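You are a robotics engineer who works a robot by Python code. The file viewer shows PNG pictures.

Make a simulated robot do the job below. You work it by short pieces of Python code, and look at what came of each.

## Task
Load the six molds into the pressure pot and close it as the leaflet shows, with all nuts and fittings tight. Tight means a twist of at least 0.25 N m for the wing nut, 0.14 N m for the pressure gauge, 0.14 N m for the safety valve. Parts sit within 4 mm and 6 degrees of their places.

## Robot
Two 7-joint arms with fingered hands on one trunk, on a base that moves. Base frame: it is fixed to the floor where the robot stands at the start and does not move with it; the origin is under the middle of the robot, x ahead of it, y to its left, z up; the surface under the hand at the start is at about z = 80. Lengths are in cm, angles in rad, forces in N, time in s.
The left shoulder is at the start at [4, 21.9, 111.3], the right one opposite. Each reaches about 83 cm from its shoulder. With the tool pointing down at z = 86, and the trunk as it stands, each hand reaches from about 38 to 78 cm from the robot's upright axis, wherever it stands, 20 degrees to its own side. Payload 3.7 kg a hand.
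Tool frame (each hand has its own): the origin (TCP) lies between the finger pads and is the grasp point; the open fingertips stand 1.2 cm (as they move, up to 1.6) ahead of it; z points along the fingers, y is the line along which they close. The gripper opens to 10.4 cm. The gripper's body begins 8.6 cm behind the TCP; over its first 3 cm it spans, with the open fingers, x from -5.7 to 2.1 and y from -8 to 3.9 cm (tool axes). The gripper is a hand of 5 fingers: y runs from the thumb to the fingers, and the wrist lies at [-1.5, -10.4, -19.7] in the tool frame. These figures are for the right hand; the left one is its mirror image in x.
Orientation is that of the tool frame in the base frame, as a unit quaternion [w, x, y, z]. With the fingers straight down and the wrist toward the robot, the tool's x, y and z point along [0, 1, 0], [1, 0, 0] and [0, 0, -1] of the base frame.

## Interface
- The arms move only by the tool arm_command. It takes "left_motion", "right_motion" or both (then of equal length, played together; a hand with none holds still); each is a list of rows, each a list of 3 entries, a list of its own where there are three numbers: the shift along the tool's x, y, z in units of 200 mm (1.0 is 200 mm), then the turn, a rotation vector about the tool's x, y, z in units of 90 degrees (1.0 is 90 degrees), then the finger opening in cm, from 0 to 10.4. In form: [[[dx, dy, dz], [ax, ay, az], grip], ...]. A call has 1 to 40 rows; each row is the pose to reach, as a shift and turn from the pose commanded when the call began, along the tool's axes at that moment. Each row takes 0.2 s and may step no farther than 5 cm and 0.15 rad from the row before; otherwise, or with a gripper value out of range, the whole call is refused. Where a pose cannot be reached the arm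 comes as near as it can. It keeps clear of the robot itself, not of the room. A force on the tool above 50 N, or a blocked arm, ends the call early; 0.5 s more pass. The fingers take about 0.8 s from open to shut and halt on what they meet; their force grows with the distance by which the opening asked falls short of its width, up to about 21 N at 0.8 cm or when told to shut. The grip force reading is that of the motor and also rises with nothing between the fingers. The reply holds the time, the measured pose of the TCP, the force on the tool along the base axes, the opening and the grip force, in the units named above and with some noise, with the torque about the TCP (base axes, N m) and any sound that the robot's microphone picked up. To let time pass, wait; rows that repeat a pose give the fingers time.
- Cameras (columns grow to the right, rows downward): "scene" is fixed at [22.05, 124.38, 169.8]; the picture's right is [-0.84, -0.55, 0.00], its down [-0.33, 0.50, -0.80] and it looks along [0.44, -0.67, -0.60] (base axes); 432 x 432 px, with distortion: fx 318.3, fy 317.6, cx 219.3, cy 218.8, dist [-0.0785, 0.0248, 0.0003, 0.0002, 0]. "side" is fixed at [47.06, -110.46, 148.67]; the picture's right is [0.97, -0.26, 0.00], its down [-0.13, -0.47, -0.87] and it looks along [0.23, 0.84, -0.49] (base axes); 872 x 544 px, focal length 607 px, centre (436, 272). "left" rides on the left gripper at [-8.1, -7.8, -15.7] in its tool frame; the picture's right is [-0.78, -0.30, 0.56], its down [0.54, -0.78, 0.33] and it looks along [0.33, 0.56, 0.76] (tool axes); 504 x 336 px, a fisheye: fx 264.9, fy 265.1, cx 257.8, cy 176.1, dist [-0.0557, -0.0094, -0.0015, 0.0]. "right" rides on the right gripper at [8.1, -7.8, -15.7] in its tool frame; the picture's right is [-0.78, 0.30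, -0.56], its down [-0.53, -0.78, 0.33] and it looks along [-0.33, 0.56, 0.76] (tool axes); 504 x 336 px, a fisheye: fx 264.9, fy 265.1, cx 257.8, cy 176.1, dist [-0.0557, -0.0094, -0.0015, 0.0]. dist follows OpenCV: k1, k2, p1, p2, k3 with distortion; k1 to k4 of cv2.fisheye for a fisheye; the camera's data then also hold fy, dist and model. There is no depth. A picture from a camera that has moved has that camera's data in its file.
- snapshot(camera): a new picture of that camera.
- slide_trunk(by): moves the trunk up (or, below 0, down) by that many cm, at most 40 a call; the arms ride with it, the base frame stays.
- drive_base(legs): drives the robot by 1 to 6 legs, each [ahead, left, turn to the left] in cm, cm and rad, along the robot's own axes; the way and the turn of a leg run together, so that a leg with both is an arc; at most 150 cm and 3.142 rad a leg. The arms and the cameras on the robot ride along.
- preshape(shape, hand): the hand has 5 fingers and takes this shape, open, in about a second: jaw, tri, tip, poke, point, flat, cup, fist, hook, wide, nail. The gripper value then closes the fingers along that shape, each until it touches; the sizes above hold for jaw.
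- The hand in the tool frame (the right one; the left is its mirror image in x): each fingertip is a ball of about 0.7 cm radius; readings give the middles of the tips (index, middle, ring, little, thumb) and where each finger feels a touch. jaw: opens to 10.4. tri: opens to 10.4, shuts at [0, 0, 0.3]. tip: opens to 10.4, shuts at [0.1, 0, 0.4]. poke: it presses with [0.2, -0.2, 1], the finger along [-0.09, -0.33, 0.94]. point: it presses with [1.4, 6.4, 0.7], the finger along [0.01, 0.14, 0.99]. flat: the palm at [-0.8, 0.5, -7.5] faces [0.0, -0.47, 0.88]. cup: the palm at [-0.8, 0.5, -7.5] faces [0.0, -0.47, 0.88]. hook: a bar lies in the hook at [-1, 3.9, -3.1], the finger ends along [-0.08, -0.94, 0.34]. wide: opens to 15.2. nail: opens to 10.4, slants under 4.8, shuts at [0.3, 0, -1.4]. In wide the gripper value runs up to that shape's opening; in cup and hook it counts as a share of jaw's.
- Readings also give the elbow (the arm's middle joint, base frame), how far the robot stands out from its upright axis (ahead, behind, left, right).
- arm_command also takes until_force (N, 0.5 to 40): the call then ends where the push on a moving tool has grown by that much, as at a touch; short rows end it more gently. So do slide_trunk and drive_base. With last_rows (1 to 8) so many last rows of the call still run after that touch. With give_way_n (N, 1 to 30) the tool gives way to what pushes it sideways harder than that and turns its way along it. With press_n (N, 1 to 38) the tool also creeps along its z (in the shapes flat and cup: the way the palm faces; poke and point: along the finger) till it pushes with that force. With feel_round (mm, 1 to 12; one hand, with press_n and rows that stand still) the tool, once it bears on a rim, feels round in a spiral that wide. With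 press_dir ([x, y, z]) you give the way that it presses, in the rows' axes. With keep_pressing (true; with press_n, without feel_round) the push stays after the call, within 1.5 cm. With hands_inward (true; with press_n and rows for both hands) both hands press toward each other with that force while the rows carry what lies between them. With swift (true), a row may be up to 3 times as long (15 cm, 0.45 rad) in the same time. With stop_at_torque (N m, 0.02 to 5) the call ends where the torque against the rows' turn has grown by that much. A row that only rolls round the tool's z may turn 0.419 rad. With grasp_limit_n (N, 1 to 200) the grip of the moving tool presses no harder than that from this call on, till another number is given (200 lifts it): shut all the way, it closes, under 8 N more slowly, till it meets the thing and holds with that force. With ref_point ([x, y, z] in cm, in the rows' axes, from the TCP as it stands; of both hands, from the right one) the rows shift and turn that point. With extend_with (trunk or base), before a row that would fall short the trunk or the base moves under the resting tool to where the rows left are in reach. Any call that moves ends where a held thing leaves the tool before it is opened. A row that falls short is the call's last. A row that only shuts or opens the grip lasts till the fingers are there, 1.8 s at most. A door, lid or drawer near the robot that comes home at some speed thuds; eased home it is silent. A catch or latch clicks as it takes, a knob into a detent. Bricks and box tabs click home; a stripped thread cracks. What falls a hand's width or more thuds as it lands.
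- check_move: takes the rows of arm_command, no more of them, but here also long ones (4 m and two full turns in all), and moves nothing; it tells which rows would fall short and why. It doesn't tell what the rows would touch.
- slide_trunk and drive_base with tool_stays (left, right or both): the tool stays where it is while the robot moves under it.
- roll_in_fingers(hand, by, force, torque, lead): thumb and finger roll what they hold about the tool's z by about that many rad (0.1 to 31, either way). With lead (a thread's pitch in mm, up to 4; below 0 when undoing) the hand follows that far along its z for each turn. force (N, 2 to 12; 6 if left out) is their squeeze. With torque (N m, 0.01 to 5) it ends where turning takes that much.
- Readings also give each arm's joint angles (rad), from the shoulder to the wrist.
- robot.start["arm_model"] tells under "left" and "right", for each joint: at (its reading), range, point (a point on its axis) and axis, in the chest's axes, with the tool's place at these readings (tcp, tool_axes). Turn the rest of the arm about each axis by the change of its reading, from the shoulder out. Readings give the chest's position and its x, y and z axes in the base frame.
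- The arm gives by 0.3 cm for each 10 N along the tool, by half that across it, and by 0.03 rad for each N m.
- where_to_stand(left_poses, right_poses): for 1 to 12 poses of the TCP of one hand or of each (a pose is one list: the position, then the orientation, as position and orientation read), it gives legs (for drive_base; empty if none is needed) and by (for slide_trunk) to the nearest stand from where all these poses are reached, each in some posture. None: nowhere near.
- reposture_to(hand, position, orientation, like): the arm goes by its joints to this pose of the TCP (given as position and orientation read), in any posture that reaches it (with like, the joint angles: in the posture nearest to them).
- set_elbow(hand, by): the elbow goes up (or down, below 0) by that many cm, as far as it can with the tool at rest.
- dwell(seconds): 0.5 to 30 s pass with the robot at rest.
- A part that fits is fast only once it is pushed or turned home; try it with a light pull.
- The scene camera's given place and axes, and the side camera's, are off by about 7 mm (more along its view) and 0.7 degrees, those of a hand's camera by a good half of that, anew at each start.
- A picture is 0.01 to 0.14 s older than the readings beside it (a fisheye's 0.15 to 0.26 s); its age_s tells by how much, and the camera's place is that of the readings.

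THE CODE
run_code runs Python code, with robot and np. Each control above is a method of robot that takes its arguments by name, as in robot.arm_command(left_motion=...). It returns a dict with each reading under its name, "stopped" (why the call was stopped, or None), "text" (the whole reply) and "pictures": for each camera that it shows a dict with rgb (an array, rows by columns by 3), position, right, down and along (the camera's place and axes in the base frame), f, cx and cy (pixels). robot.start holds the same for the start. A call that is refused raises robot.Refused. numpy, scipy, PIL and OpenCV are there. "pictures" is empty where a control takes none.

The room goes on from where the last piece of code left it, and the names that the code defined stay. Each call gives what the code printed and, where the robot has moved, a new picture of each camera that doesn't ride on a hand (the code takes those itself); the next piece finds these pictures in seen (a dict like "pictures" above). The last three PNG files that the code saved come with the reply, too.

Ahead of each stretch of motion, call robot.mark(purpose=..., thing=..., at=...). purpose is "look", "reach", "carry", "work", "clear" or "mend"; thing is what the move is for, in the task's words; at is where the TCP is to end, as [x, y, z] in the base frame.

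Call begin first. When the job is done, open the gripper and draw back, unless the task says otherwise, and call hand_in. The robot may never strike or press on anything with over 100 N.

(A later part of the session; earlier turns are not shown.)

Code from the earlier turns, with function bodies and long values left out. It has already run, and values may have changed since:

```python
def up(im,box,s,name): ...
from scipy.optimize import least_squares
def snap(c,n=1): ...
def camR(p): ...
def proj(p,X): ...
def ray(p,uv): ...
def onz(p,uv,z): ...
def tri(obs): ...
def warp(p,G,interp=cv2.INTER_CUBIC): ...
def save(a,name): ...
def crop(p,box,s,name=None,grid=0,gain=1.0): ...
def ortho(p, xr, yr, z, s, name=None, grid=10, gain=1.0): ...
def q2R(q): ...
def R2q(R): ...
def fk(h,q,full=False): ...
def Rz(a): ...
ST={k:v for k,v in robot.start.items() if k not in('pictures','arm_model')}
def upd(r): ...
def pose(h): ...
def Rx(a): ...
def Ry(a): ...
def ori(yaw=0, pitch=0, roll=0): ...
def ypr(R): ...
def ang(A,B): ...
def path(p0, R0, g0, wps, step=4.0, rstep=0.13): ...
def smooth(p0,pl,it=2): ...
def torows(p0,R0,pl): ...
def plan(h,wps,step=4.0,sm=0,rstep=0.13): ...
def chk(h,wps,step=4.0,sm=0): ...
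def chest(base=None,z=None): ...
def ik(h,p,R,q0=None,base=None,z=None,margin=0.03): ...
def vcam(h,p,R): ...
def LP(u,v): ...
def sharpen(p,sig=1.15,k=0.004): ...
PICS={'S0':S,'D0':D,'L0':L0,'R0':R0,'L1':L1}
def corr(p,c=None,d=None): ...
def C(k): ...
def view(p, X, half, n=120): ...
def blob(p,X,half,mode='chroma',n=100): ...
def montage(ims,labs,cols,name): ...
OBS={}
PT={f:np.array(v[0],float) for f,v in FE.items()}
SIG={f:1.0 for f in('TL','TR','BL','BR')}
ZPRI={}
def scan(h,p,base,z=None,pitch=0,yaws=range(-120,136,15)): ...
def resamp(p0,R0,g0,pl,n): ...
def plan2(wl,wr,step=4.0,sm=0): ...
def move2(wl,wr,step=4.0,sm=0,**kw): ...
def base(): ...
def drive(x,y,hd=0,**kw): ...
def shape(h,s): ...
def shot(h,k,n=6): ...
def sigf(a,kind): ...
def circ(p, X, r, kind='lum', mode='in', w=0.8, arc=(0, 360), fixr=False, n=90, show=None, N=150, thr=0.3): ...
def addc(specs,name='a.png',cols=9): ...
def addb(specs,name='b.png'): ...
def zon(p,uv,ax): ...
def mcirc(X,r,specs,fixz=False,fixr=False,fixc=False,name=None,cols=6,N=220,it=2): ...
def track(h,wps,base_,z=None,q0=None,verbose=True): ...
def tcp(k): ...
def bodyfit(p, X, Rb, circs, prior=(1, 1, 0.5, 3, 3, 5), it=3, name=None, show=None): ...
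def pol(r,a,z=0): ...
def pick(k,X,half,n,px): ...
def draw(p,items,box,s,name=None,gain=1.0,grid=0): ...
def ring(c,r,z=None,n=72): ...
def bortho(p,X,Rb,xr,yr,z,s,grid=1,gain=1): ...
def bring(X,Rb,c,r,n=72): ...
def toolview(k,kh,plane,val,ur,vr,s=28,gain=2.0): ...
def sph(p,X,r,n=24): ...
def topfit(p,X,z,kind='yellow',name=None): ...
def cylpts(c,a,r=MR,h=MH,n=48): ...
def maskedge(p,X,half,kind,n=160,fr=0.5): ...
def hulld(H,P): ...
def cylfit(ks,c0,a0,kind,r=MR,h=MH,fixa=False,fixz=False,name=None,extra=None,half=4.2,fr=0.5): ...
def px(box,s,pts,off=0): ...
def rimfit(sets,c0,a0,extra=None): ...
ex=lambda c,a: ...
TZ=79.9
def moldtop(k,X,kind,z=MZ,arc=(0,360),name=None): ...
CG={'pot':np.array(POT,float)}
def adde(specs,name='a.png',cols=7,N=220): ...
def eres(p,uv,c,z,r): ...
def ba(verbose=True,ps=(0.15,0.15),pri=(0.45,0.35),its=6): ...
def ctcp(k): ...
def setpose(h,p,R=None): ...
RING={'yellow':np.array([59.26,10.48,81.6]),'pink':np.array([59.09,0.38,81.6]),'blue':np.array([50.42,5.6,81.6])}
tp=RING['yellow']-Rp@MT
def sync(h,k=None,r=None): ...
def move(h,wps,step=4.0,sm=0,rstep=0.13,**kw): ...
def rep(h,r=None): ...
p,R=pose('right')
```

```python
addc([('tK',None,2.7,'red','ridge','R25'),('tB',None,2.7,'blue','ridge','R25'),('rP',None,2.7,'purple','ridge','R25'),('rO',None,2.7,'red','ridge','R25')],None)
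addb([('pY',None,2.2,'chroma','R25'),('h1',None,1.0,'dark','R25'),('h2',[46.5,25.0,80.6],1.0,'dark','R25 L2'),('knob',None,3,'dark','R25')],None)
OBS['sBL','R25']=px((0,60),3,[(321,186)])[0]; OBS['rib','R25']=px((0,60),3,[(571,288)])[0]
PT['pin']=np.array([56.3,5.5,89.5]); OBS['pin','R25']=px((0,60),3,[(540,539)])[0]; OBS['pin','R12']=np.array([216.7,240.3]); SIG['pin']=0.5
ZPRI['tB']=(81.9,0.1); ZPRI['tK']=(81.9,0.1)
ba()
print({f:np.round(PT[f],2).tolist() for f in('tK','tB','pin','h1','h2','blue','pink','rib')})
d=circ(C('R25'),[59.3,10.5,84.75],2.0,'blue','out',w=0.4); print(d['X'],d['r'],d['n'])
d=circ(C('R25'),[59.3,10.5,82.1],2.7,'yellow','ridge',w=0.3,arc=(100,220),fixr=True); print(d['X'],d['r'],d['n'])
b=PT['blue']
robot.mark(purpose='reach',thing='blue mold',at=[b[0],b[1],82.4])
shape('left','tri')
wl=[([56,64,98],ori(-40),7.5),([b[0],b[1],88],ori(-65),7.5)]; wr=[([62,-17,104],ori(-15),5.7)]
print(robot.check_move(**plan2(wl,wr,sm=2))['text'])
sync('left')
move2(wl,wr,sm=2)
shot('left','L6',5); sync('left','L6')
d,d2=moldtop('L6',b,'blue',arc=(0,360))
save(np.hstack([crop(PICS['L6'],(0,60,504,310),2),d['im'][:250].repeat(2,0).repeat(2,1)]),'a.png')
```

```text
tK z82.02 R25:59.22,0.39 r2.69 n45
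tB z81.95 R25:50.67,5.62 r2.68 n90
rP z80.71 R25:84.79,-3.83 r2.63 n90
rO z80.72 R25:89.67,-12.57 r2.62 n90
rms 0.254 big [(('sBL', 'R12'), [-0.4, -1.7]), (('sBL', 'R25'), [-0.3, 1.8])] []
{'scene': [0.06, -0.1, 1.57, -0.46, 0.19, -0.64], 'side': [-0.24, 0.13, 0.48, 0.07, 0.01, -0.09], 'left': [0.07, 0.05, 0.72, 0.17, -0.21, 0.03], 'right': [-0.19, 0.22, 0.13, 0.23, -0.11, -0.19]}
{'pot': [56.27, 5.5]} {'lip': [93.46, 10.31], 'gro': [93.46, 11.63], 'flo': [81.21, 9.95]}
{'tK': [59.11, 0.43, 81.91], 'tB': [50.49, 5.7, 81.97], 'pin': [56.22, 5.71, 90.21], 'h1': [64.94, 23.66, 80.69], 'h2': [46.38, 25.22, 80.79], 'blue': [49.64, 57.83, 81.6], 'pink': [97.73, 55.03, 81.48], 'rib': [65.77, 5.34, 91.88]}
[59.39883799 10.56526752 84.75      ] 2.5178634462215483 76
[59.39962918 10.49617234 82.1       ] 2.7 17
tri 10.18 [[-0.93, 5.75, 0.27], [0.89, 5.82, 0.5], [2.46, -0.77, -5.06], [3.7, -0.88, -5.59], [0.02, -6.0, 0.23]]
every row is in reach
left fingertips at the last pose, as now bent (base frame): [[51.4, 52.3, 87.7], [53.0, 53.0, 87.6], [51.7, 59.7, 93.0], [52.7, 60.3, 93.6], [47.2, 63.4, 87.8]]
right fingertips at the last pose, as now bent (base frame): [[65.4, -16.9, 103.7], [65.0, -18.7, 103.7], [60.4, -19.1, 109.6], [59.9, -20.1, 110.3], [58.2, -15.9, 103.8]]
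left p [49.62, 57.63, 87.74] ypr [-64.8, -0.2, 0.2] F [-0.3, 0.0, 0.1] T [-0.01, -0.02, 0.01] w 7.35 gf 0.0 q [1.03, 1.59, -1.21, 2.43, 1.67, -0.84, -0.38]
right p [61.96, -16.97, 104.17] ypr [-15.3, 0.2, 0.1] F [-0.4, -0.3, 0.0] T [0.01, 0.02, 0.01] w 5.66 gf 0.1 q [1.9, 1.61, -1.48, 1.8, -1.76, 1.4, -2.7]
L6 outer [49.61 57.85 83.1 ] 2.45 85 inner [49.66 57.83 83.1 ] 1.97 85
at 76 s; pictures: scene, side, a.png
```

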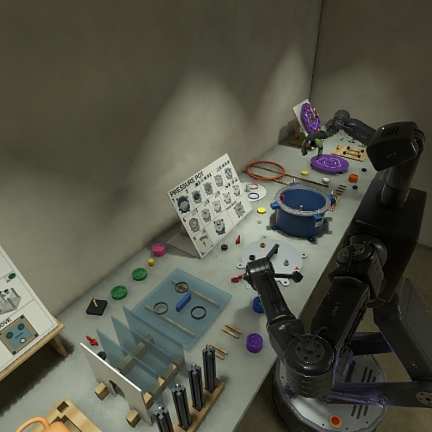

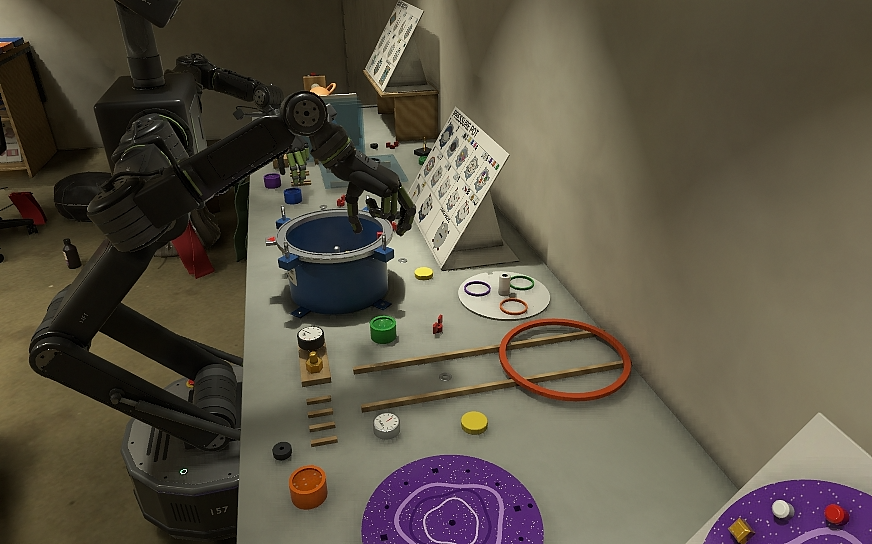

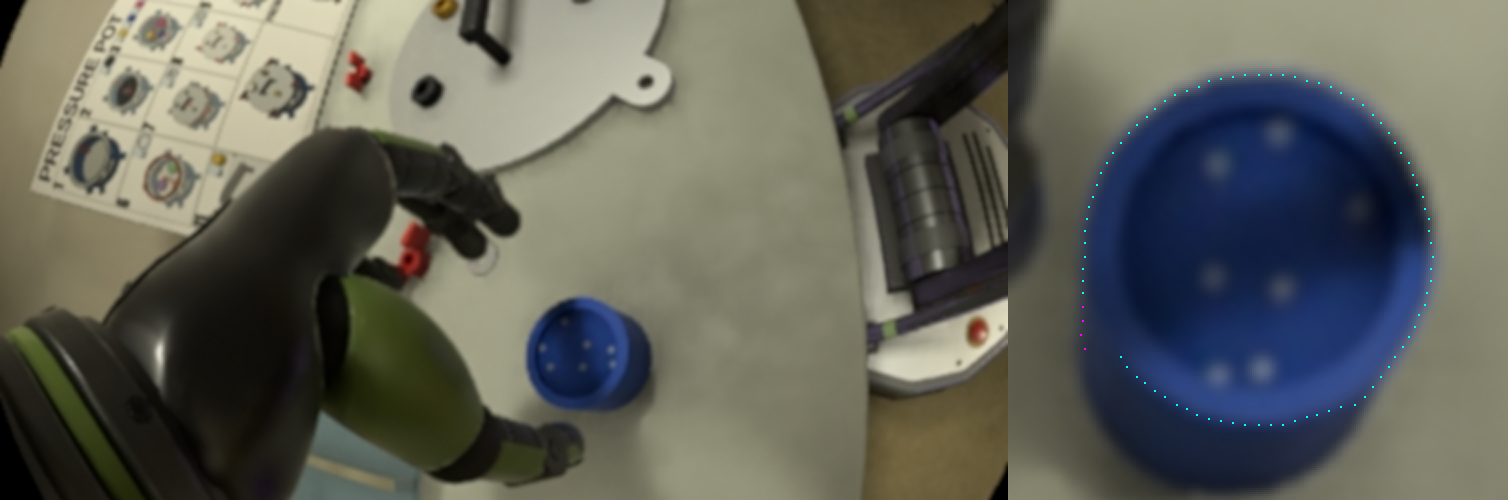

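```python
def grab_mold(h,c,kind,yaw,key,arc=(0,360)):
    move(h,[([c[0],c[1],82.4],ori(yaw),7.0)],step=1.8)
    shot(h,key+'a',3); p,R=tcp(key+'a')
    d,d2=moldtop(key+'a',c,kind,arc=arc); t=R.T@(d2['X']-p); print('in tool',np.round(t,2))
    if np.abs(t[:2]).max()>0.7 or d2['n']<50: print('not closing'); return None
    p,R=pose(h); dz=82.38-p[2]
    r=move(h,[(p+R@[t[0],t[1]-0.1,0]*(np.abs(t[:2]).max()>0.15)+[0,0,dz],None,6.0),(None,None,4.0)],grasp_limit_n=12)
    print(ST[h+'_fingertips'])
    shot(h,key+'b',3); p,R=tcp(key+'b')
    d,d2=moldtop(key+'b',p,kind,arc=arc); t=R.T@(d2['X']-p); print('in tool',np.round(t,2))
    save(np.hstack([crop(PICS[key+'a'],(190,150,330,290),3,gain=1.4),crop(PICS[key+'b'],(190,150,330,290),3,gain=1.4)]),'a.png')
    return np.array([t[0],t[1],pose(h)[0][2]-TZ])
MT=grab_mold('left',[49.64,57.84],'blue',-65,'Lb')
```

```text
left p [49.9, 58.12, 82.66] ypr [-64.8, -0.1, -0.0] F [0.2, -0.9, -1.1] T [0.01, 0.01, 0.02] w 6.91 gf 0.1 q [0.92, 1.55, -1.3, 2.36, 1.55, -0.71, -0.43]
Lba outer [49.5  57.86 83.1 ] 2.42 86 inner [49.55 57.86 83.1 ] 1.95 78
in tool [-0.36  0.19 -0.46]
left p [49.63, 57.81, 82.4] ypr [-64.9, -0.2, 0.0] F [0.0, 0.2, -0.2] T [0.0, -0.02, 0.02] w 4.16 gf 8.5 q [0.91, 1.55, -1.3, 2.37, 1.52, -0.7, -0.41]
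      {'left_touch': [[-0.76, 2.37, 0.36], [0.7, 2.32, 0.4], None, None, [0.03, -2.54, 0.24]]}
[[-0.86, 2.78, 0.34], [0.91, 2.81, 0.43], [2.42, -0.7, -6.08], [3.5, -0.77, -6.61], [-0.07, -2.99, 0.3]]
Lbb outer [49.67 57.63 83.1 ] 2.45 69 inner [49.74 57.64 83.1 ] 1.98 65
in tool [ 0.08  0.21 -0.65]
at 79 s; pictures: scene, side, a.png
```

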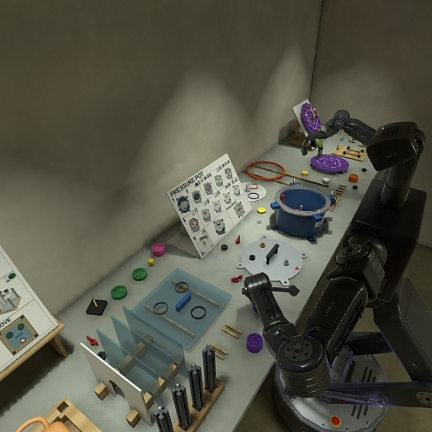

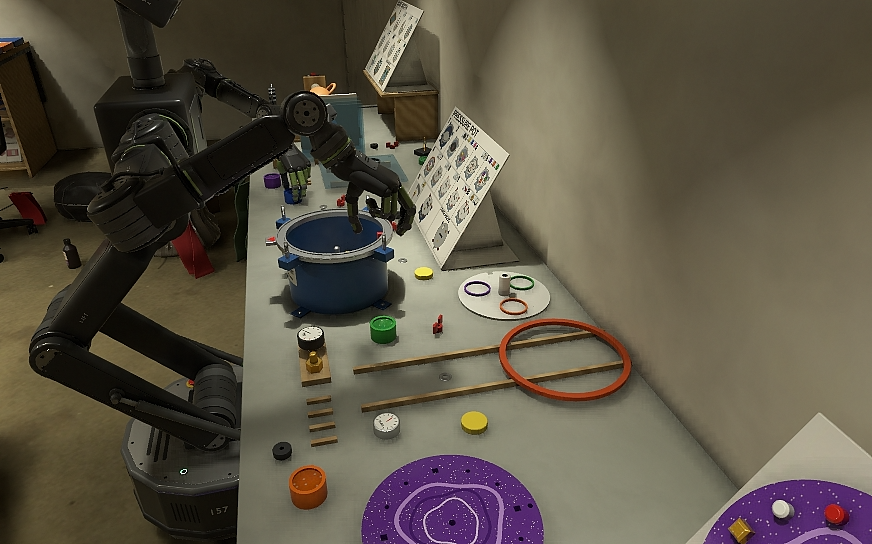

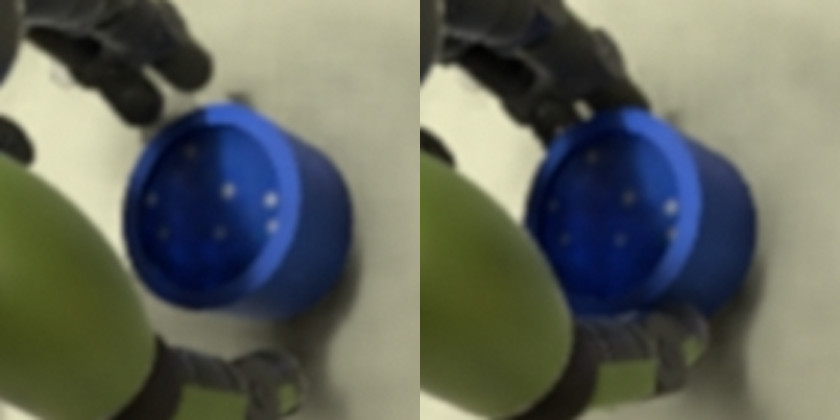

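```python
MT=np.array([0.05,0.0,2.48]); Rp=ori(-84)
RING['blue']=np.array([50.5,5.7,81.6]); RING['pink']=np.array([59.13,0.43,81.6])
tp=RING['blue']-Rp@MT; p,R=pose('left')
wps=[(p+[0,0,4],None,None,2),([50,45,98],ori(-72),None),([50.4,25,101.5],ori(-80),None),([tp[0],tp[1]+2,101],Rp,None),([tp[0],tp[1],98],Rp,None,2),([tp[0],tp[1],94],Rp,None,2)]
chk('left',wps+[(tp,None,None)],sm=1)
robot.mark(purpose='carry',thing='blue mold',at=[float(v) for v in tp])
move('left',wps,step=4,sm=1)
shot('left','L7',4)
draw(C('L7'),[(ring(RING[n],2.7,81.95,30),(0,255,255)) for n in RING]+[(ring(CG['pot'],10.3,93.45),(0,255,0)),(ring(CG['pot'],11.62,93.5),(0,255,0))]+[(PT[f],(255,0,255)) for f in('sBL','sBR','sFL','sFR','pin','rib')],(0,0,504,336),2,'a.png',1.2)
```

```text
25 rows: every row is in reach
left fingertips at the last pose, as now bent (base frame): [[49.6, 2.8, 83.8], [51.4, 2.9, 83.8], [52.5, 6.6, 90.3], [53.6, 6.8, 90.8], [49.9, 8.6, 83.9]]
left p [50.27, 5.6, 94.1] ypr [-84.3, 0.1, -0.1] F [-0.2, -0.2, -0.5] T [0.01, -0.03, 0.01] w 4.26 gf 5.4 q [1.69, -0.28, -1.59, 1.47, 1.48, -0.91, 0.36]
      {'left_touch': [[-0.75, 2.32, 0.37], [0.66, 2.35, 0.45], None, None, [-0.06, -2.57, 0.35]]}
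at 84 s; pictures: scene, side, a.png
```

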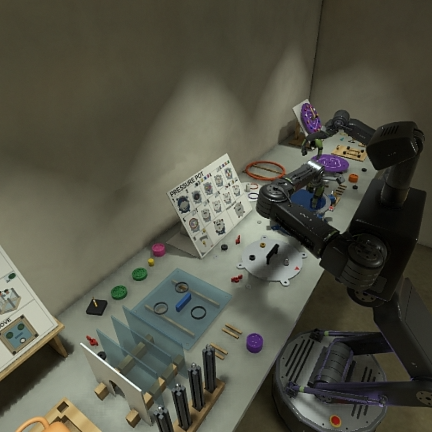

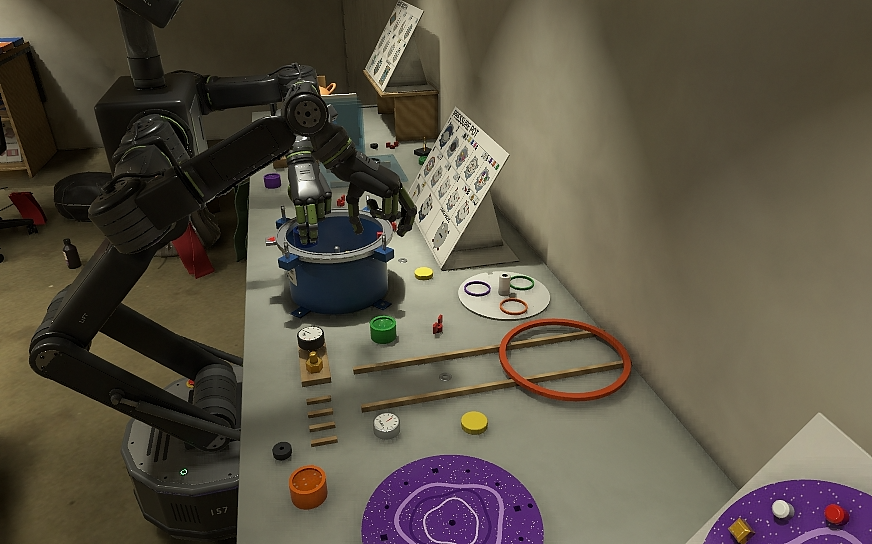

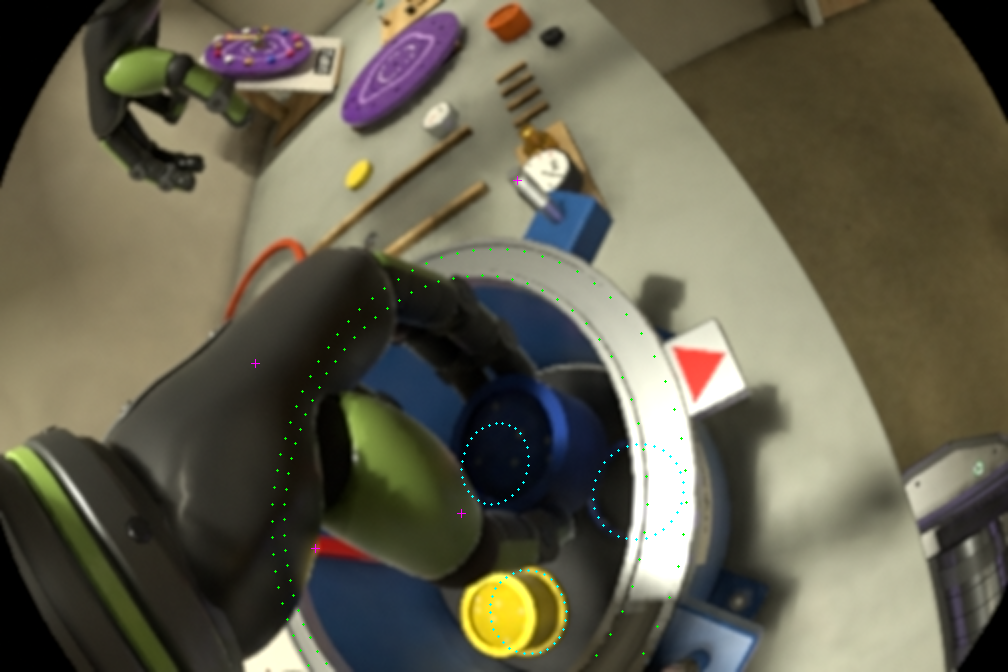

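```python
def seat(h,tp,Rp,above=1.0,uf=3.5):
    r=move(h,[([tp[0],tp[1],tp[2]+above+0.7],Rp,None)],step=1.3,until_force=5)
    if r['stopped']: return r
    p,R=pose(h)
    if np.linalg.norm(p[:2]-tp[:2])>0.08:
        r=move(h,[([tp[0],tp[1],tp[2]+above],Rp,None)],step=0.4)
    r=move(h,[([tp[0],tp[1],tp[2]+above-0.25],None,None),([tp[0],tp[1],tp[2]-0.5],None,None)],step=0.25,until_force=uf)
    print('height over seat',round(pose(h)[0][2]-tp[2],2),'off',np.round(pose(h)[0][:2]-tp[:2],2))
    return r
print(tp)
r=seat('left',tp,Rp)
```

```text
[50.45027391  5.69477358 84.08      ]
left p [50.43, 5.67, 85.92] ypr [-83.8, 0.0, -0.2] F [-0.6, -0.5, -1.1] T [0.02, 0.02, -0.01] w 4.26 gf 6.2 q [1.43, -0.28, -1.62, 1.46, 1.22, -0.92, 0.36]
      {'left_touch': [[-0.78, 2.26, 0.35], [0.69, 2.28, 0.4], None, None, [-0.12, -2.54, 0.28]]}
left p [50.47, 5.79, 84.44] ypr [-83.9, 0.1, -0.2] F [0.7, -0.3, 0.2] T [0.06, 0.01, -0.03] w 4.16 gf 6.7 q [1.35, -0.27, -1.61, 1.45, 1.16, -0.95, 0.33]
     stopped in row 9 (left hand): the force on the tool changed by as much as was asked; the commanded pose now lies on the row's line, as far along as the tool got {'left_touch': [[-0.75, 2.41, 0.33], [0.59, 2.4, 0.35], None, [5.01, 0.99, -5.38], [0.03, -2.4, 0.24]]}
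height over seat 0.36 off [0.02 0.1 ]
at 90 s; pictures: scene, side
```

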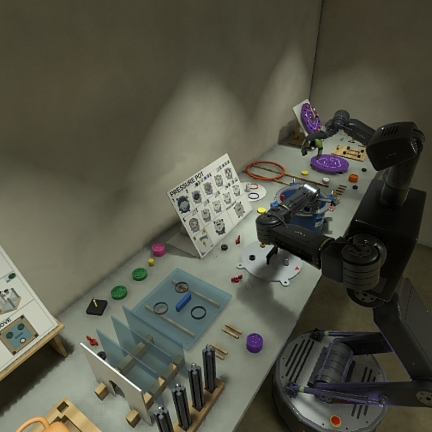

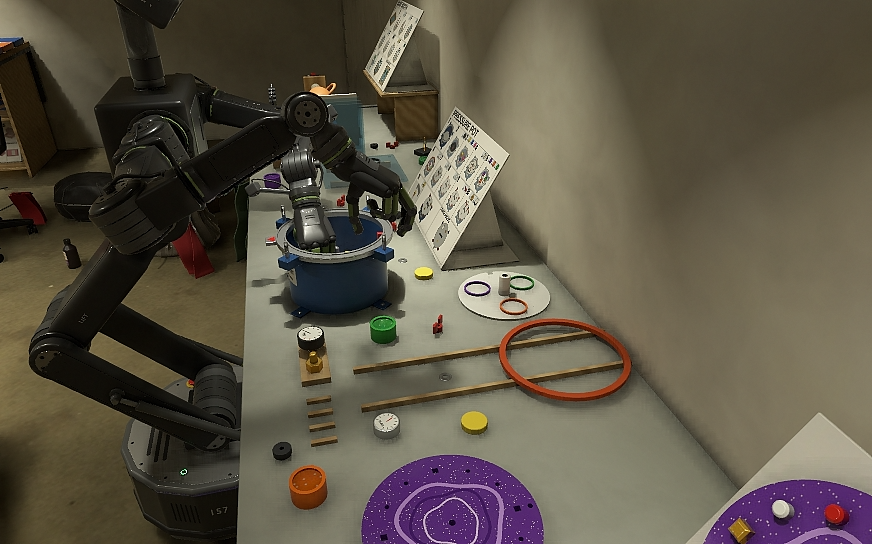

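```python
p,R=pose('left')
r=move('left',[([tp[0]-0.02,tp[1],84.45],ori(-90),None),([tp[0]-0.02,tp[1],83.6],None,None)],step=0.22,rstep=0.05,until_force=4)
print(pose('left')[0]-tp)
```

```text
left p [50.4, 5.7, 84.14] ypr [-89.8, -0.1, 0.3] F [0.4, 0.5, 0.8] T [0.05, 0.01, -0.03] w 4.21 gf 5.9 q [1.34, -0.28, -1.6, 1.41, 1.24, -0.93, 0.16]
     stopped in row 7 (left hand): the force on the tool changed by as much as was asked; the commanded pose now lies on the row's line, as far along as the tool got {'left_touch': [[-0.66, 2.3, 0.45], [0.74, 2.29, 0.44], None, None, [-0.03, -2.59, 0.3]]}
[-0.04965832  0.00076084  0.06076073]
at 92 s; pictures: scene, side
```

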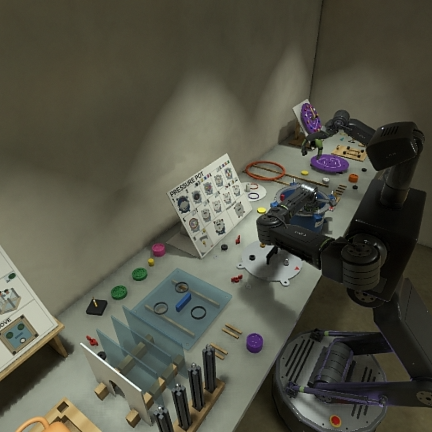

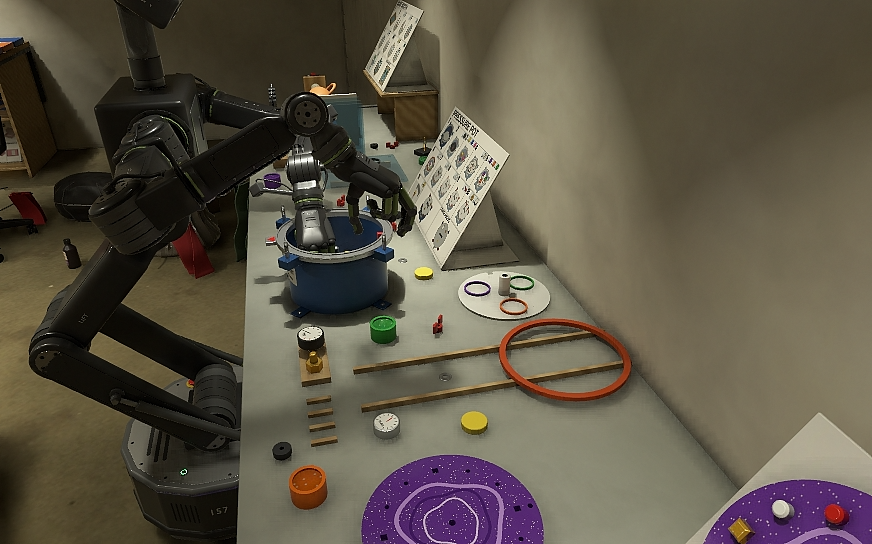

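```python
robot.mark(purpose='clear',thing='blue mold',at=[54,12,103])
p,R=pose('left')
r=move('left',[(None,None,5.7),(None,None,5.7),(p+[0.1,0,3],None,5.7,1.5),(p+[1.2,0,12],None,5.7),([55,10,103],ori(-72),5.7)],step=3)
shot('left','L8',5)
addb([('pink',None,4.2,'chroma',''),('cap',None,2.2,'chroma','R13')],None)
a=ortho(C('L4'),(82,110),(42,72),TZ,18,None,2,1.5); b=ortho(C('R13'),(82,110),(42,72),TZ,18,None,2,1.8); c=ortho(C('L1'),(82,110),(42,72),TZ,18,None,2,1.5)
save(np.hstack([a,b,c]),'a.png')
crop(PICS['L8'],(180,100,440,336),3,'b.png',gain=1.3)
```

```text
left p [54.8, 10.03, 102.61] ypr [-72.0, 0.0, 0.2] F [-0.2, 0.3, 0.6] T [-0.03, 0.04, 0.0] w 5.75 gf 0.0 q [1.9, -0.14, -1.53, 1.52, 1.61, -1.0, 0.49]
at 96 s; pictures: scene, side, a.png, b.png
```

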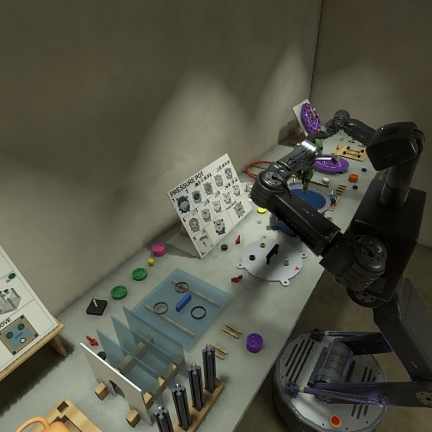

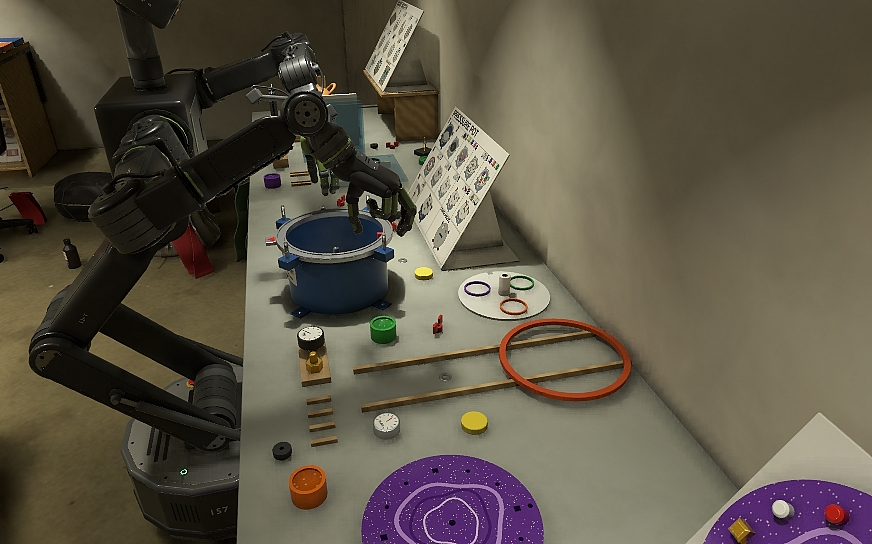

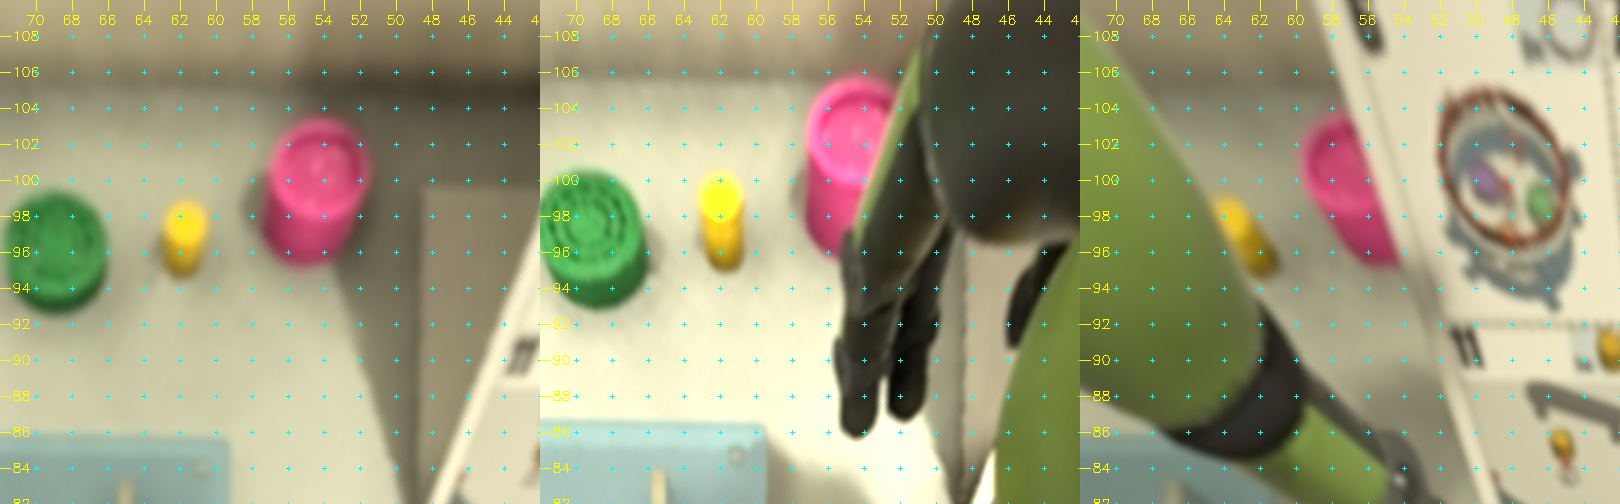

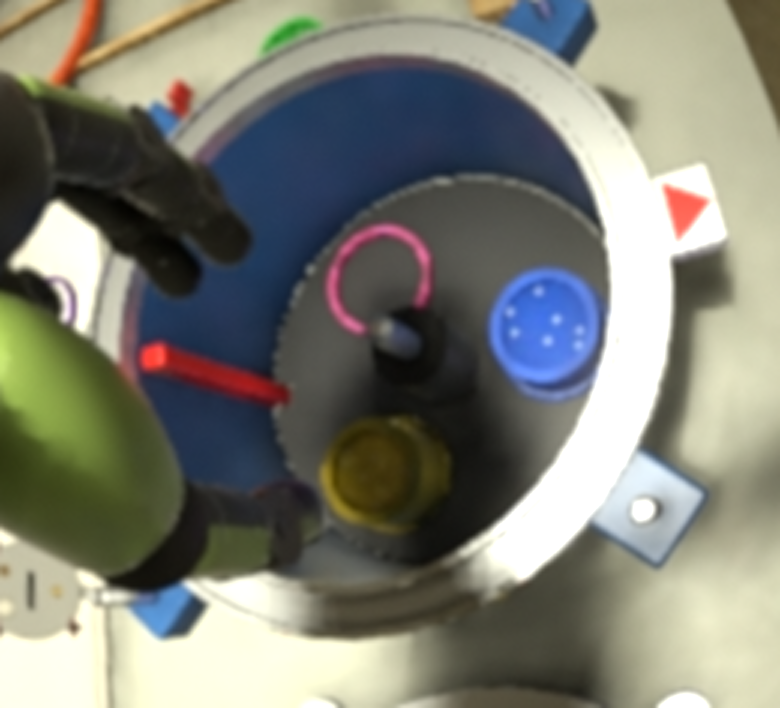

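```python
Dc=C('D5')
def ony(p,uv,y):
    d=ray(p,uv); o=np.array(p['position']); return o+d*((y-o[1])/d[1])
a=crop(PICS['D5'],(80,60,260,260),4,'a.png',10,gain=3.0)
for nm,uv,y in[('chest front bottom R',(191,212),21.5),('chest front bottom L',(209,190),47.5),('hip',(164,222),29),('hip front',(189,222),29),('chest rear bottom',(126,214),21.5)]: print(nm,np.round(ony(Dc,uv,y),1))
for bs in[(23,41,-12),(26,40,0)]:
    print(bs); track('left',[([80,60,100],ori(-35)),([97.7,55,92],ori(-35)),([97.7,55,82.4],ori(-35))],bs)
for bs in[(21,10,0),(21,4,0)]:
    print(bs)
    track('left',[([65,30,101],ori(0)),([59.1,0.4,101],ori(29)),([59.1,0.4,84],ori(29))],bs)
    track('right',[([70,-10,101],ori(0)),([89.8,-6.8,95],ori(10)),([89.8,-6.8,83],ori(10)),([56.3,5.5,103],ori(-80)),([56.3,5.5,89],ori(-80)),([62,-15,95],ori(0)),([62.1,-15,82.4],ori(0)),([59.1,0.4,101],ori(30)),([59.1,0.4,90],ori(30)),([45,-49.2,82.4],ori(-60)),([50.5,5.7,100],ori(-90)),([50.5,5.7,90],ori(-90))],bs)
```

```text
chest front bottom R [27.2 21.5 94.5]
chest front bottom L [28.7 47.5 89.4]
hip [19.8 29.  89.6]
hip front [25.1 29.  89. ]
chest rear bottom [14.3 21.5 95.5]
(23, 41, -12)
   l [80, 60, 100] [-35.0, -0.0, 0.0] err 0.0 [1.84, 1.17, -1.64, 1.75, 1.58, -1.09, 0.21] el [51.0, 87.0, 115.0]
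   l [97.7, 55.0, 92.0] [-35.0, -0.0, 0.0] err 0.0 [1.57, 0.55, -1.56, 0.69, 1.76, -0.96, -0.32] el [62.0, 70.0, 111.0]
   l [97.7, 55.0, 82.4] [-35.0, -0.0, 0.0] err 0.0 [1.4, 0.5, -1.54, 0.6, 1.78, -0.81, -0.42] el [62.0, 69.0, 107.0]
(26, 40, 0)
   l [80, 60, 100] [-35.0, -0.0, 0.0] err 0.0 [1.81, 0.92, -1.63, 1.68, 1.62, -1.05, 0.18] el [50.0, 86.0, 116.0]
   l [97.7, 55.0, 92.0] [-35.0, -0.0, 0.0] err 0.0 [1.56, 0.24, -1.52, 0.48, 1.79, -0.99, -0.44] el [61.0, 67.0, 111.0]
   l [97.7, 55.0, 82.4] [-35.0, -0.0, 0.0] err 0.0 [1.41, 0.15, -1.49, 0.31, 1.82, -0.87, -0.61] el [61.0, 65.0, 106.0]
(21, 10, 0)
   l [65, 30, 101] [-0.0, -0.0, 0.0] err 0.0 [1.96, 1.02, -1.67, 2.2, 1.27, -1.4, 1.22] el [42.0, 58.0, 118.0]
   l [59.1, 0.4, 101.0] [29.0, -0.0, 0.0] err 0.0 [1.99, -0.14, -1.62, 1.67, 1.49, -1.85, 2.24] el [53.0, 26.0, 124.0]
   l [59.1, 0.4, 84.0] [29.0, -0.0, 0.0] err 0.0 [1.71, -0.22, -1.93, 1.69, 1.24, -1.66, 2.44] el [55.0, 23.0, 115.0]
   r [70, -10, 101] [-0.0, -0.0, 0.0] err 0.0 [1.79, 0.94, -1.52, 2.01, -1.92, 1.42, -2.04] el [45.0, -36.0, 116.0]
   r [89.8, -6.8, 95.0] [10.0, -0.0, 0.0] err 0.0 [1.61, 0.46, -1.52, 1.03, -1.85, 1.06, -2.69] el [54.0, -24.0, 112.0]
   r [89.8, -6.8, 83.0] [10.0, -0.0, 0.0] err 0.0 [1.42, 0.44, -1.57, 0.98, -1.95, 0.85, -2.64] el [54.0, -24.0, 107.0]
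   r [56.3, 5.5, 103.0] [-80.0, -0.0, 0.0] err 0.0 [2.15, 0.1, -1.76, 1.81, -1.13, 1.98, -0.18] el [52.0, -13.0, 128.0]
   r [56.3, 5.5, 89.0] [-80.0, -0.0, 0.0] err 0.0 [1.91, 0.03, -1.97, 1.87, -1.35, 1.77, -0.02] el [55.0, -11.0, 121.0]
   r [62, -15, 95] [-0.0, -0.0, 0.0] err 0.0 [2.31, 1.18, -2.26, 2.35, -2.0, 1.13, -1.89] el [36.0, -41.0, 119.0]
   r [62.1, -15.0, 82.4] [-0.0, -0.0, 0.0] err 0.0 [1.92, 1.12, -2.35, 2.3, -2.51, 0.98, -1.6] el [39.0, -40.0, 115.0]
   r [59.1, 0.4, 101.0] [30.0, -0.0, 0.0] err 0.0 [2.31, 0.81, -2.01, 2.31, -1.68, 0.95, -2.09] el [42.0, -34.0, 126.0]
   r [59.1, 0.4, 90.0] [30.0, -0.0, 0.0] err 0.0 [2.0, 0.79, -2.12, 2.37, -2.19, 0.92, -1.83] el [47.0, -33.0, 120.0]
   r [45.0, -49.2, 82.4] [-60.0, -0.0, 0.0] err 0.0 [1.22, 2.06, -1.71, 2.12, -2.41, 0.94, -1.62] el [12.0, -41.0, 116.0]
   r [50.5, 5.7, 100.0] [-90.0, -0.0, 0.0] err 0.0 [2.05, 0.07, -1.69, 1.93, -1.01, 1.97, 0.22] el [53.0, -12.0, 126.0]
   r [50.5, 5.7, 90.0] [-90.0, -0.0, 0.0] err 0.0 [1.87, 0.02, -1.87, 1.97, -1.21, 1.82, 0.29] el [55.0, -11.0, 120.0]
(21, 4, 0)
   l [65, 30, 101] [-0.0, -0.0, 0.0] err 0.0 [1.93, 1.2, -1.64, 2.18, 1.29, -1.36, 1.02] el [37.0, 55.0, 116.0]
   l [59.1, 0.4, 101.0] [29.0, -0.0, 0.0] err 0.0 [1.98, 0.05, -1.61, 1.88, 1.47, -1.87, 2.26] el [54.0, 25.0, 124.0]
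   l [59.1, 0.4, 84.0] [29.0, -0.0, 0.0] err 0.0 [1.69, -0.03, -1.92, 1.9, 1.16, -1.7, 2.46] el [56.0, 23.0, 114.0]
   r [70, -10, 101] [-0.0, -0.0, 0.0] err 0.0 [1.79, 0.76, -1.52, 1.99, -1.95, 1.48, -1.9] el [48.0, -38.0, 117.0]
   r [89.8, -6.8, 95.0] [10.0, -0.0, 0.0] err 0.0 [1.61, 0.33, -1.52, 0.99, -1.9, 1.08, -2.59] el [55.0, -26.0, 113.0]
   r [89.8, -6.8, 83.0] [10.0, -0.0, 0.0] err 0.0 [1.42, 0.31, -1.59, 0.94, -2.01, 0.88, -2.53] el [55.0, -26.0, 107.0]
   r [56.3, 5.5, 103.0] [-80.0, -0.0, 0.0] err 0.0 [2.15, -0.09, -1.76, 1.61, -1.1, 1.98, -0.19] el [51.0, -13.0, 128.0]
   r [56.3, 5.5, 89.0] [-80.0, -0.0, 0.0] err 0.0 [1.92, -0.16, -1.96, 1.68, -1.27, 1.76, -0.05] el [54.0, -11.0, 121.0]
   r [62, -15, 95] [-0.0, -0.0, 0.0] err 0.0 [2.28, 0.93, -2.24, 2.36, -2.01, 1.12, -1.62] el [41.0, -42.0, 124.0]
   r [62.1, -15.0, 82.4] [-0.0, -0.0, 0.0] err 0.0 [1.89, 0.87, -2.33, 2.31, -2.51, 1.08, -1.36] el [46.0, -41.0, 117.0]
   r [59.1, 0.4, 101.0] [30.0, -0.0, 0.0] err 0.0 [2.27, 0.59, -1.95, 2.25, -1.71, 0.96, -1.91] el [46.0, -34.0, 128.0]
   r [59.1, 0.4, 90.0] [30.0, -0.0, 0.0] err 0.0 [1.99, 0.55, -2.07, 2.3, -2.19, 0.96, -1.65] el [51.0, -33.0, 122.0]
   r [45.0, -49.2, 82.4] [-60.0, -0.0, 0.0] err 0.0 [0.76, 2.03, -1.43, 2.31, -2.54, 0.97, -1.23] el [16.0, -47.0, 120.0]
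   r [50.5, 5.7, 100.0] [-90.0, -0.0, 0.0] err 0.0 [2.05, -0.11, -1.69, 1.73, -0.99, 1.98, 0.2] el [53.0, -12.0, 125.0]
   r [50.5, 5.7, 90.0] [-90.0, -0.0, 0.0] err 0.0 [1.88, -0.17, -1.86, 1.77, -1.15, 1.81, 0.26] el [54.0, -11.0, 120.0]
at 96 s; pictures: a.png
```

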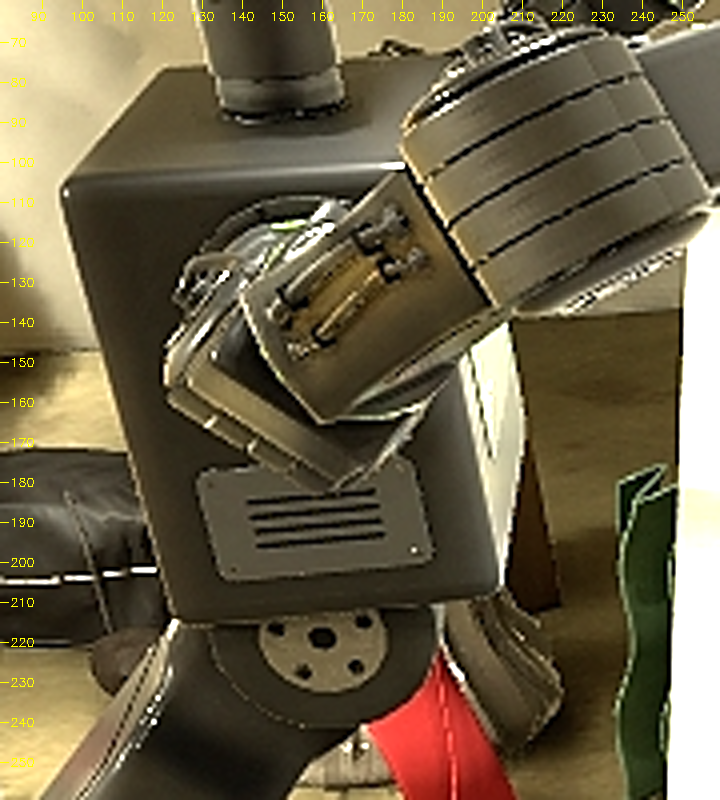

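```python
k=PT['pink']
robot.mark(purpose='reach',thing='pink mold',at=[k[0],k[1],82.4])
drive(27.5,40,0); sync('left')
wps=[([70,42,102],ori(-50),6.5),([84,58,99],ori(-38),6.5),([94,57.5,93],ori(-38),6.5),([96.8,55.5,88.5],ori(-38),6.5,2.5)]
chk('left',wps+[([k[0],k[1],82.4],None,None)],sm=2)
move('left',wps,step=4,sm=2)
shot('left','L9',6)
d,d2=moldtop('L9',k,'red')
save(np.hstack([crop(PICS['L9'],(0,0,504,336),2,gain=1.6),ortho(C('L9'),(88,112),(44,68),TZ,28,None,2,1.8)[:672]]),'a.png')
```

```text
base [28.01, 40.87, -0.004] chest [28.02, 40.08, 111.21]
left p [62.38, 15.76, 102.78] ypr [-72.2, 0.0, 0.1] F [-0.3, -0.5, -0.3] T [-0.01, -0.01, -0.01] w 5.75 gf 0.1 q [1.9, -0.14, -1.52, 1.52, 1.61, -1.0, 0.49]
right p [69.41, -11.34, 104.03] ypr [-15.3, 0.1, 0.1] F [0.1, 0.4, 0.0] T [0.01, -0.02, 0.02] w 5.66 gf 0.1 q [1.91, 1.61, -1.48, 1.81, -1.77, 1.41, -2.7]
21 rows: every row is in reach
left fingertips at the last pose, as now bent (base frame): [[100.1, 52.2, 82.1], [101.1, 53.6, 82.1], [98.8, 57.4, 88.0], [99.4, 58.4, 88.7], [94.9, 57.3, 82.2]]
left p [96.69, 55.36, 88.65] ypr [-38.0, -0.2, 0.0] F [1.1, -0.3, -0.3] T [0.01, 0.02, -0.01] w 6.55 gf 0.0 q [1.54, 0.41, -1.6, 0.83, 1.76, -0.9, -0.32]
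L9 outer [97.54 55.15 83.1 ] 2.5 79 inner [97.56 55.14 83.1 ] 2.0 83
at 102 s; pictures: scene, side, a.png
```

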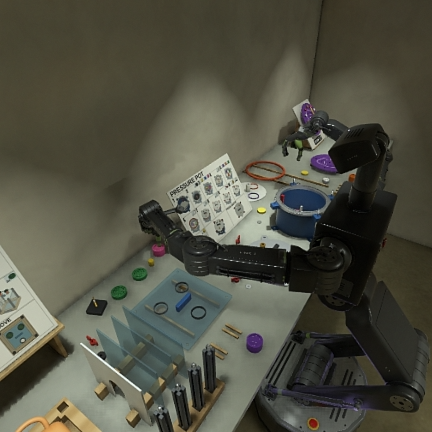

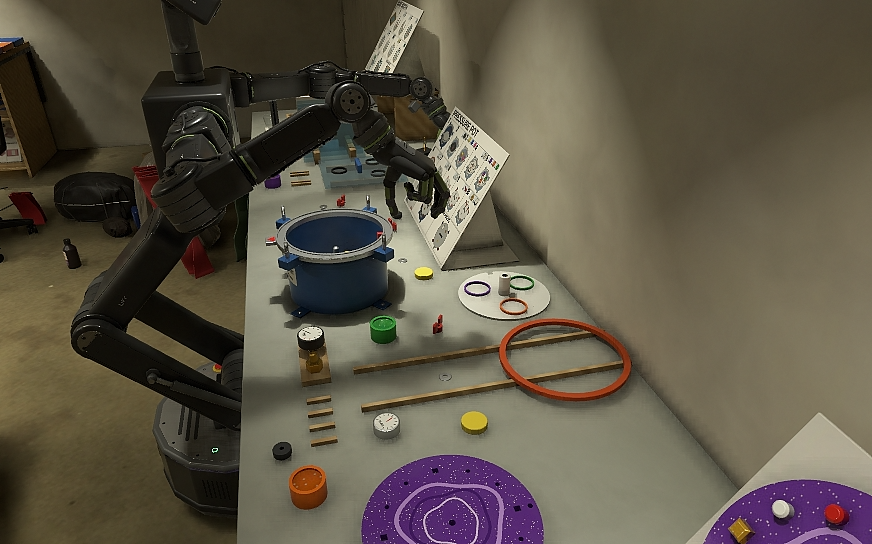

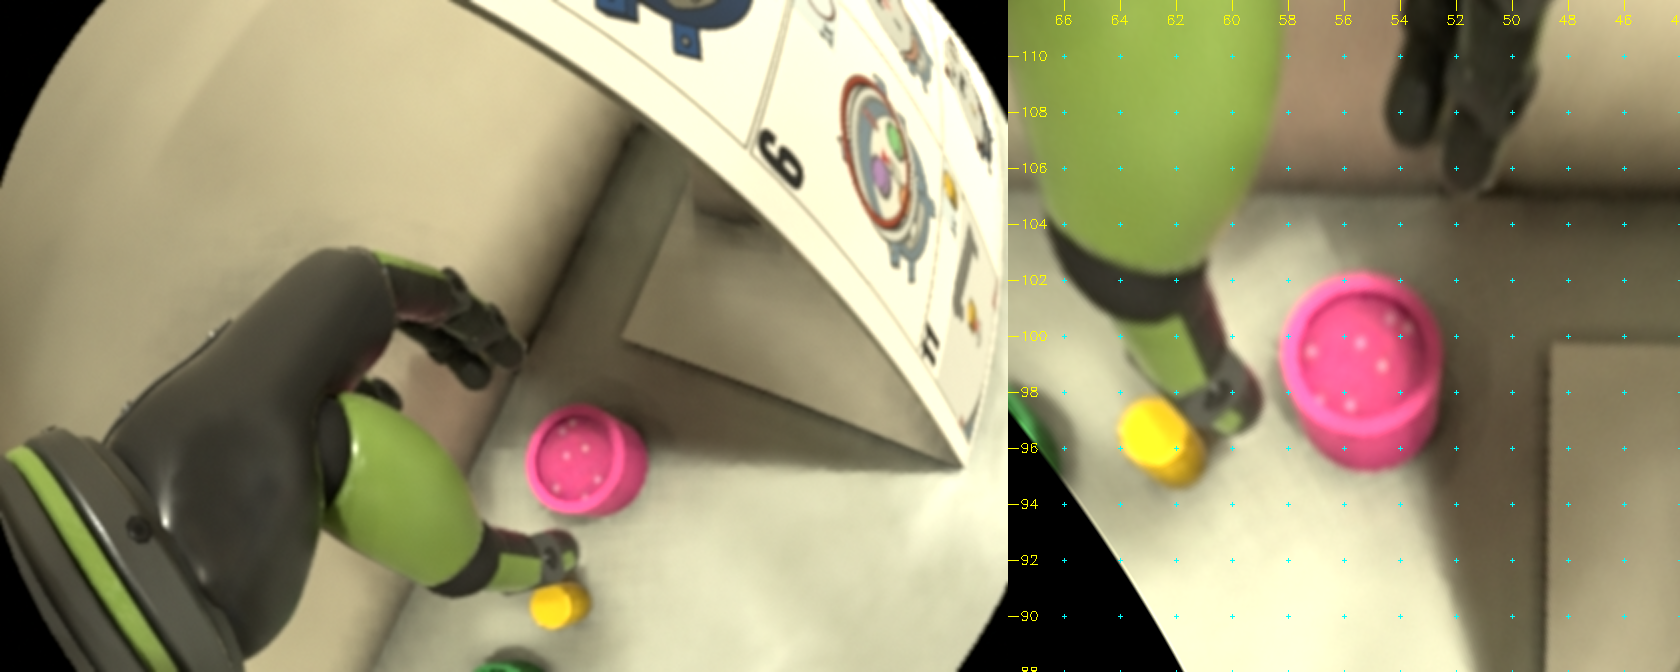

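```python
def grab_mold(h,c,kind,yaw,key,arc=(0,360),op=7.0,**kw):
    r=move(h,[([c[0],c[1],82.45],ori(yaw),op)],step=1.5,**kw)
    if r['stopped']: return None
    shot(h,key+'a',3); p,R=tcp(key+'a')
    d,d2=moldtop(key+'a',c,kind,arc=arc); t=R.T@(d2['X']-p)-np.array([0,0.2 if h=='left' else 0.1,0]); print('in tool',np.round(t,2))
    if np.abs(t[:2]).max()>0.7 or d2['n']<45: print('not closing'); crop(PICS[key+'a'],(190,150,330,290),3,'a.png',gain=1.4); return None
    p,R=pose(h); dz=82.45-p[2]
    r=move(h,[(p+R@[t[0],t[1],0]*(np.abs(t[:2]).max()>0.15)+[0,0,dz],None,6.0),(None,None,4.0)],grasp_limit_n=12)
    tips=np.array(ST[h+'_fingertips'])[[0,1,4],:2]; tc=np.array([r[h+'_touch'][i][:2] for i in(0,1,4)])
    cy=np.mean([least_squares(lambda v:np.hypot(P[:,0],P[:,1]-v[0])-v[1],[0,2.5]).x[0] for P in(tips,tc)])
    shot(h,key+'b',3); p,R=tcp(key+'b')
    d,d2=moldtop(key+'b',p,kind,arc=arc); t=R.T@(d2['X']-p); print('in tool',np.round(t,2),'cy',round(cy,2))
    save(np.hstack([crop(PICS[key+'a'],(190,150,330,290),2,gain=1.4),crop(PICS[key+'b'],(190,150,330,290),2,gain=1.4)]),'a.png')
    return np.array([t[0],(cy+t[1]-(0.22 if h=='left' else 0.08))/2,pose(h)[0][2]-TZ])
MT=grab_mold('left',[97.5,55.16],'red',-38,'Lk',op=6.5,until_force=5); print(MT)
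```

```text
left p [97.7, 55.33, 82.51] ypr [-38.1, 0.2, -0.1] F [1.0, 0.5, 0.7] T [0.04, 0.01, 0.03] w 6.55 gf 0.0 q [1.41, 0.34, -1.54, 0.66, 1.77, -0.83, -0.45]
Lka outer [97.56 55.05 83.1 ] 2.48 89 inner [97.55 55.05 83.1 ] 1.98 88
in tool [-0.29 -0.08 -0.58]
left p [97.34, 55.15, 82.34] ypr [-38.0, 0.1, -0.2] F [0.2, -0.4, 0.7] T [-0.01, 0.01, -0.02] w 4.31 gf 10.1 q [1.42, 0.35, -1.59, 0.69, 1.8, -0.81, -0.44]
      {'left_touch': [[-0.76, 2.38, 0.41], [0.69, 2.34, 0.51], None, None, [-0.08, -2.51, 0.32]]}
Lkb outer [97.34 54.98 83.1 ] 2.5 74 inner [97.34 54.96 83.1 ] 1.99 88
in tool [-0.07  0.14 -0.73] cy -0.03
[-0.07335764 -0.05390161  2.43972401]
at 106 s; pictures: scene, side, a.png
```

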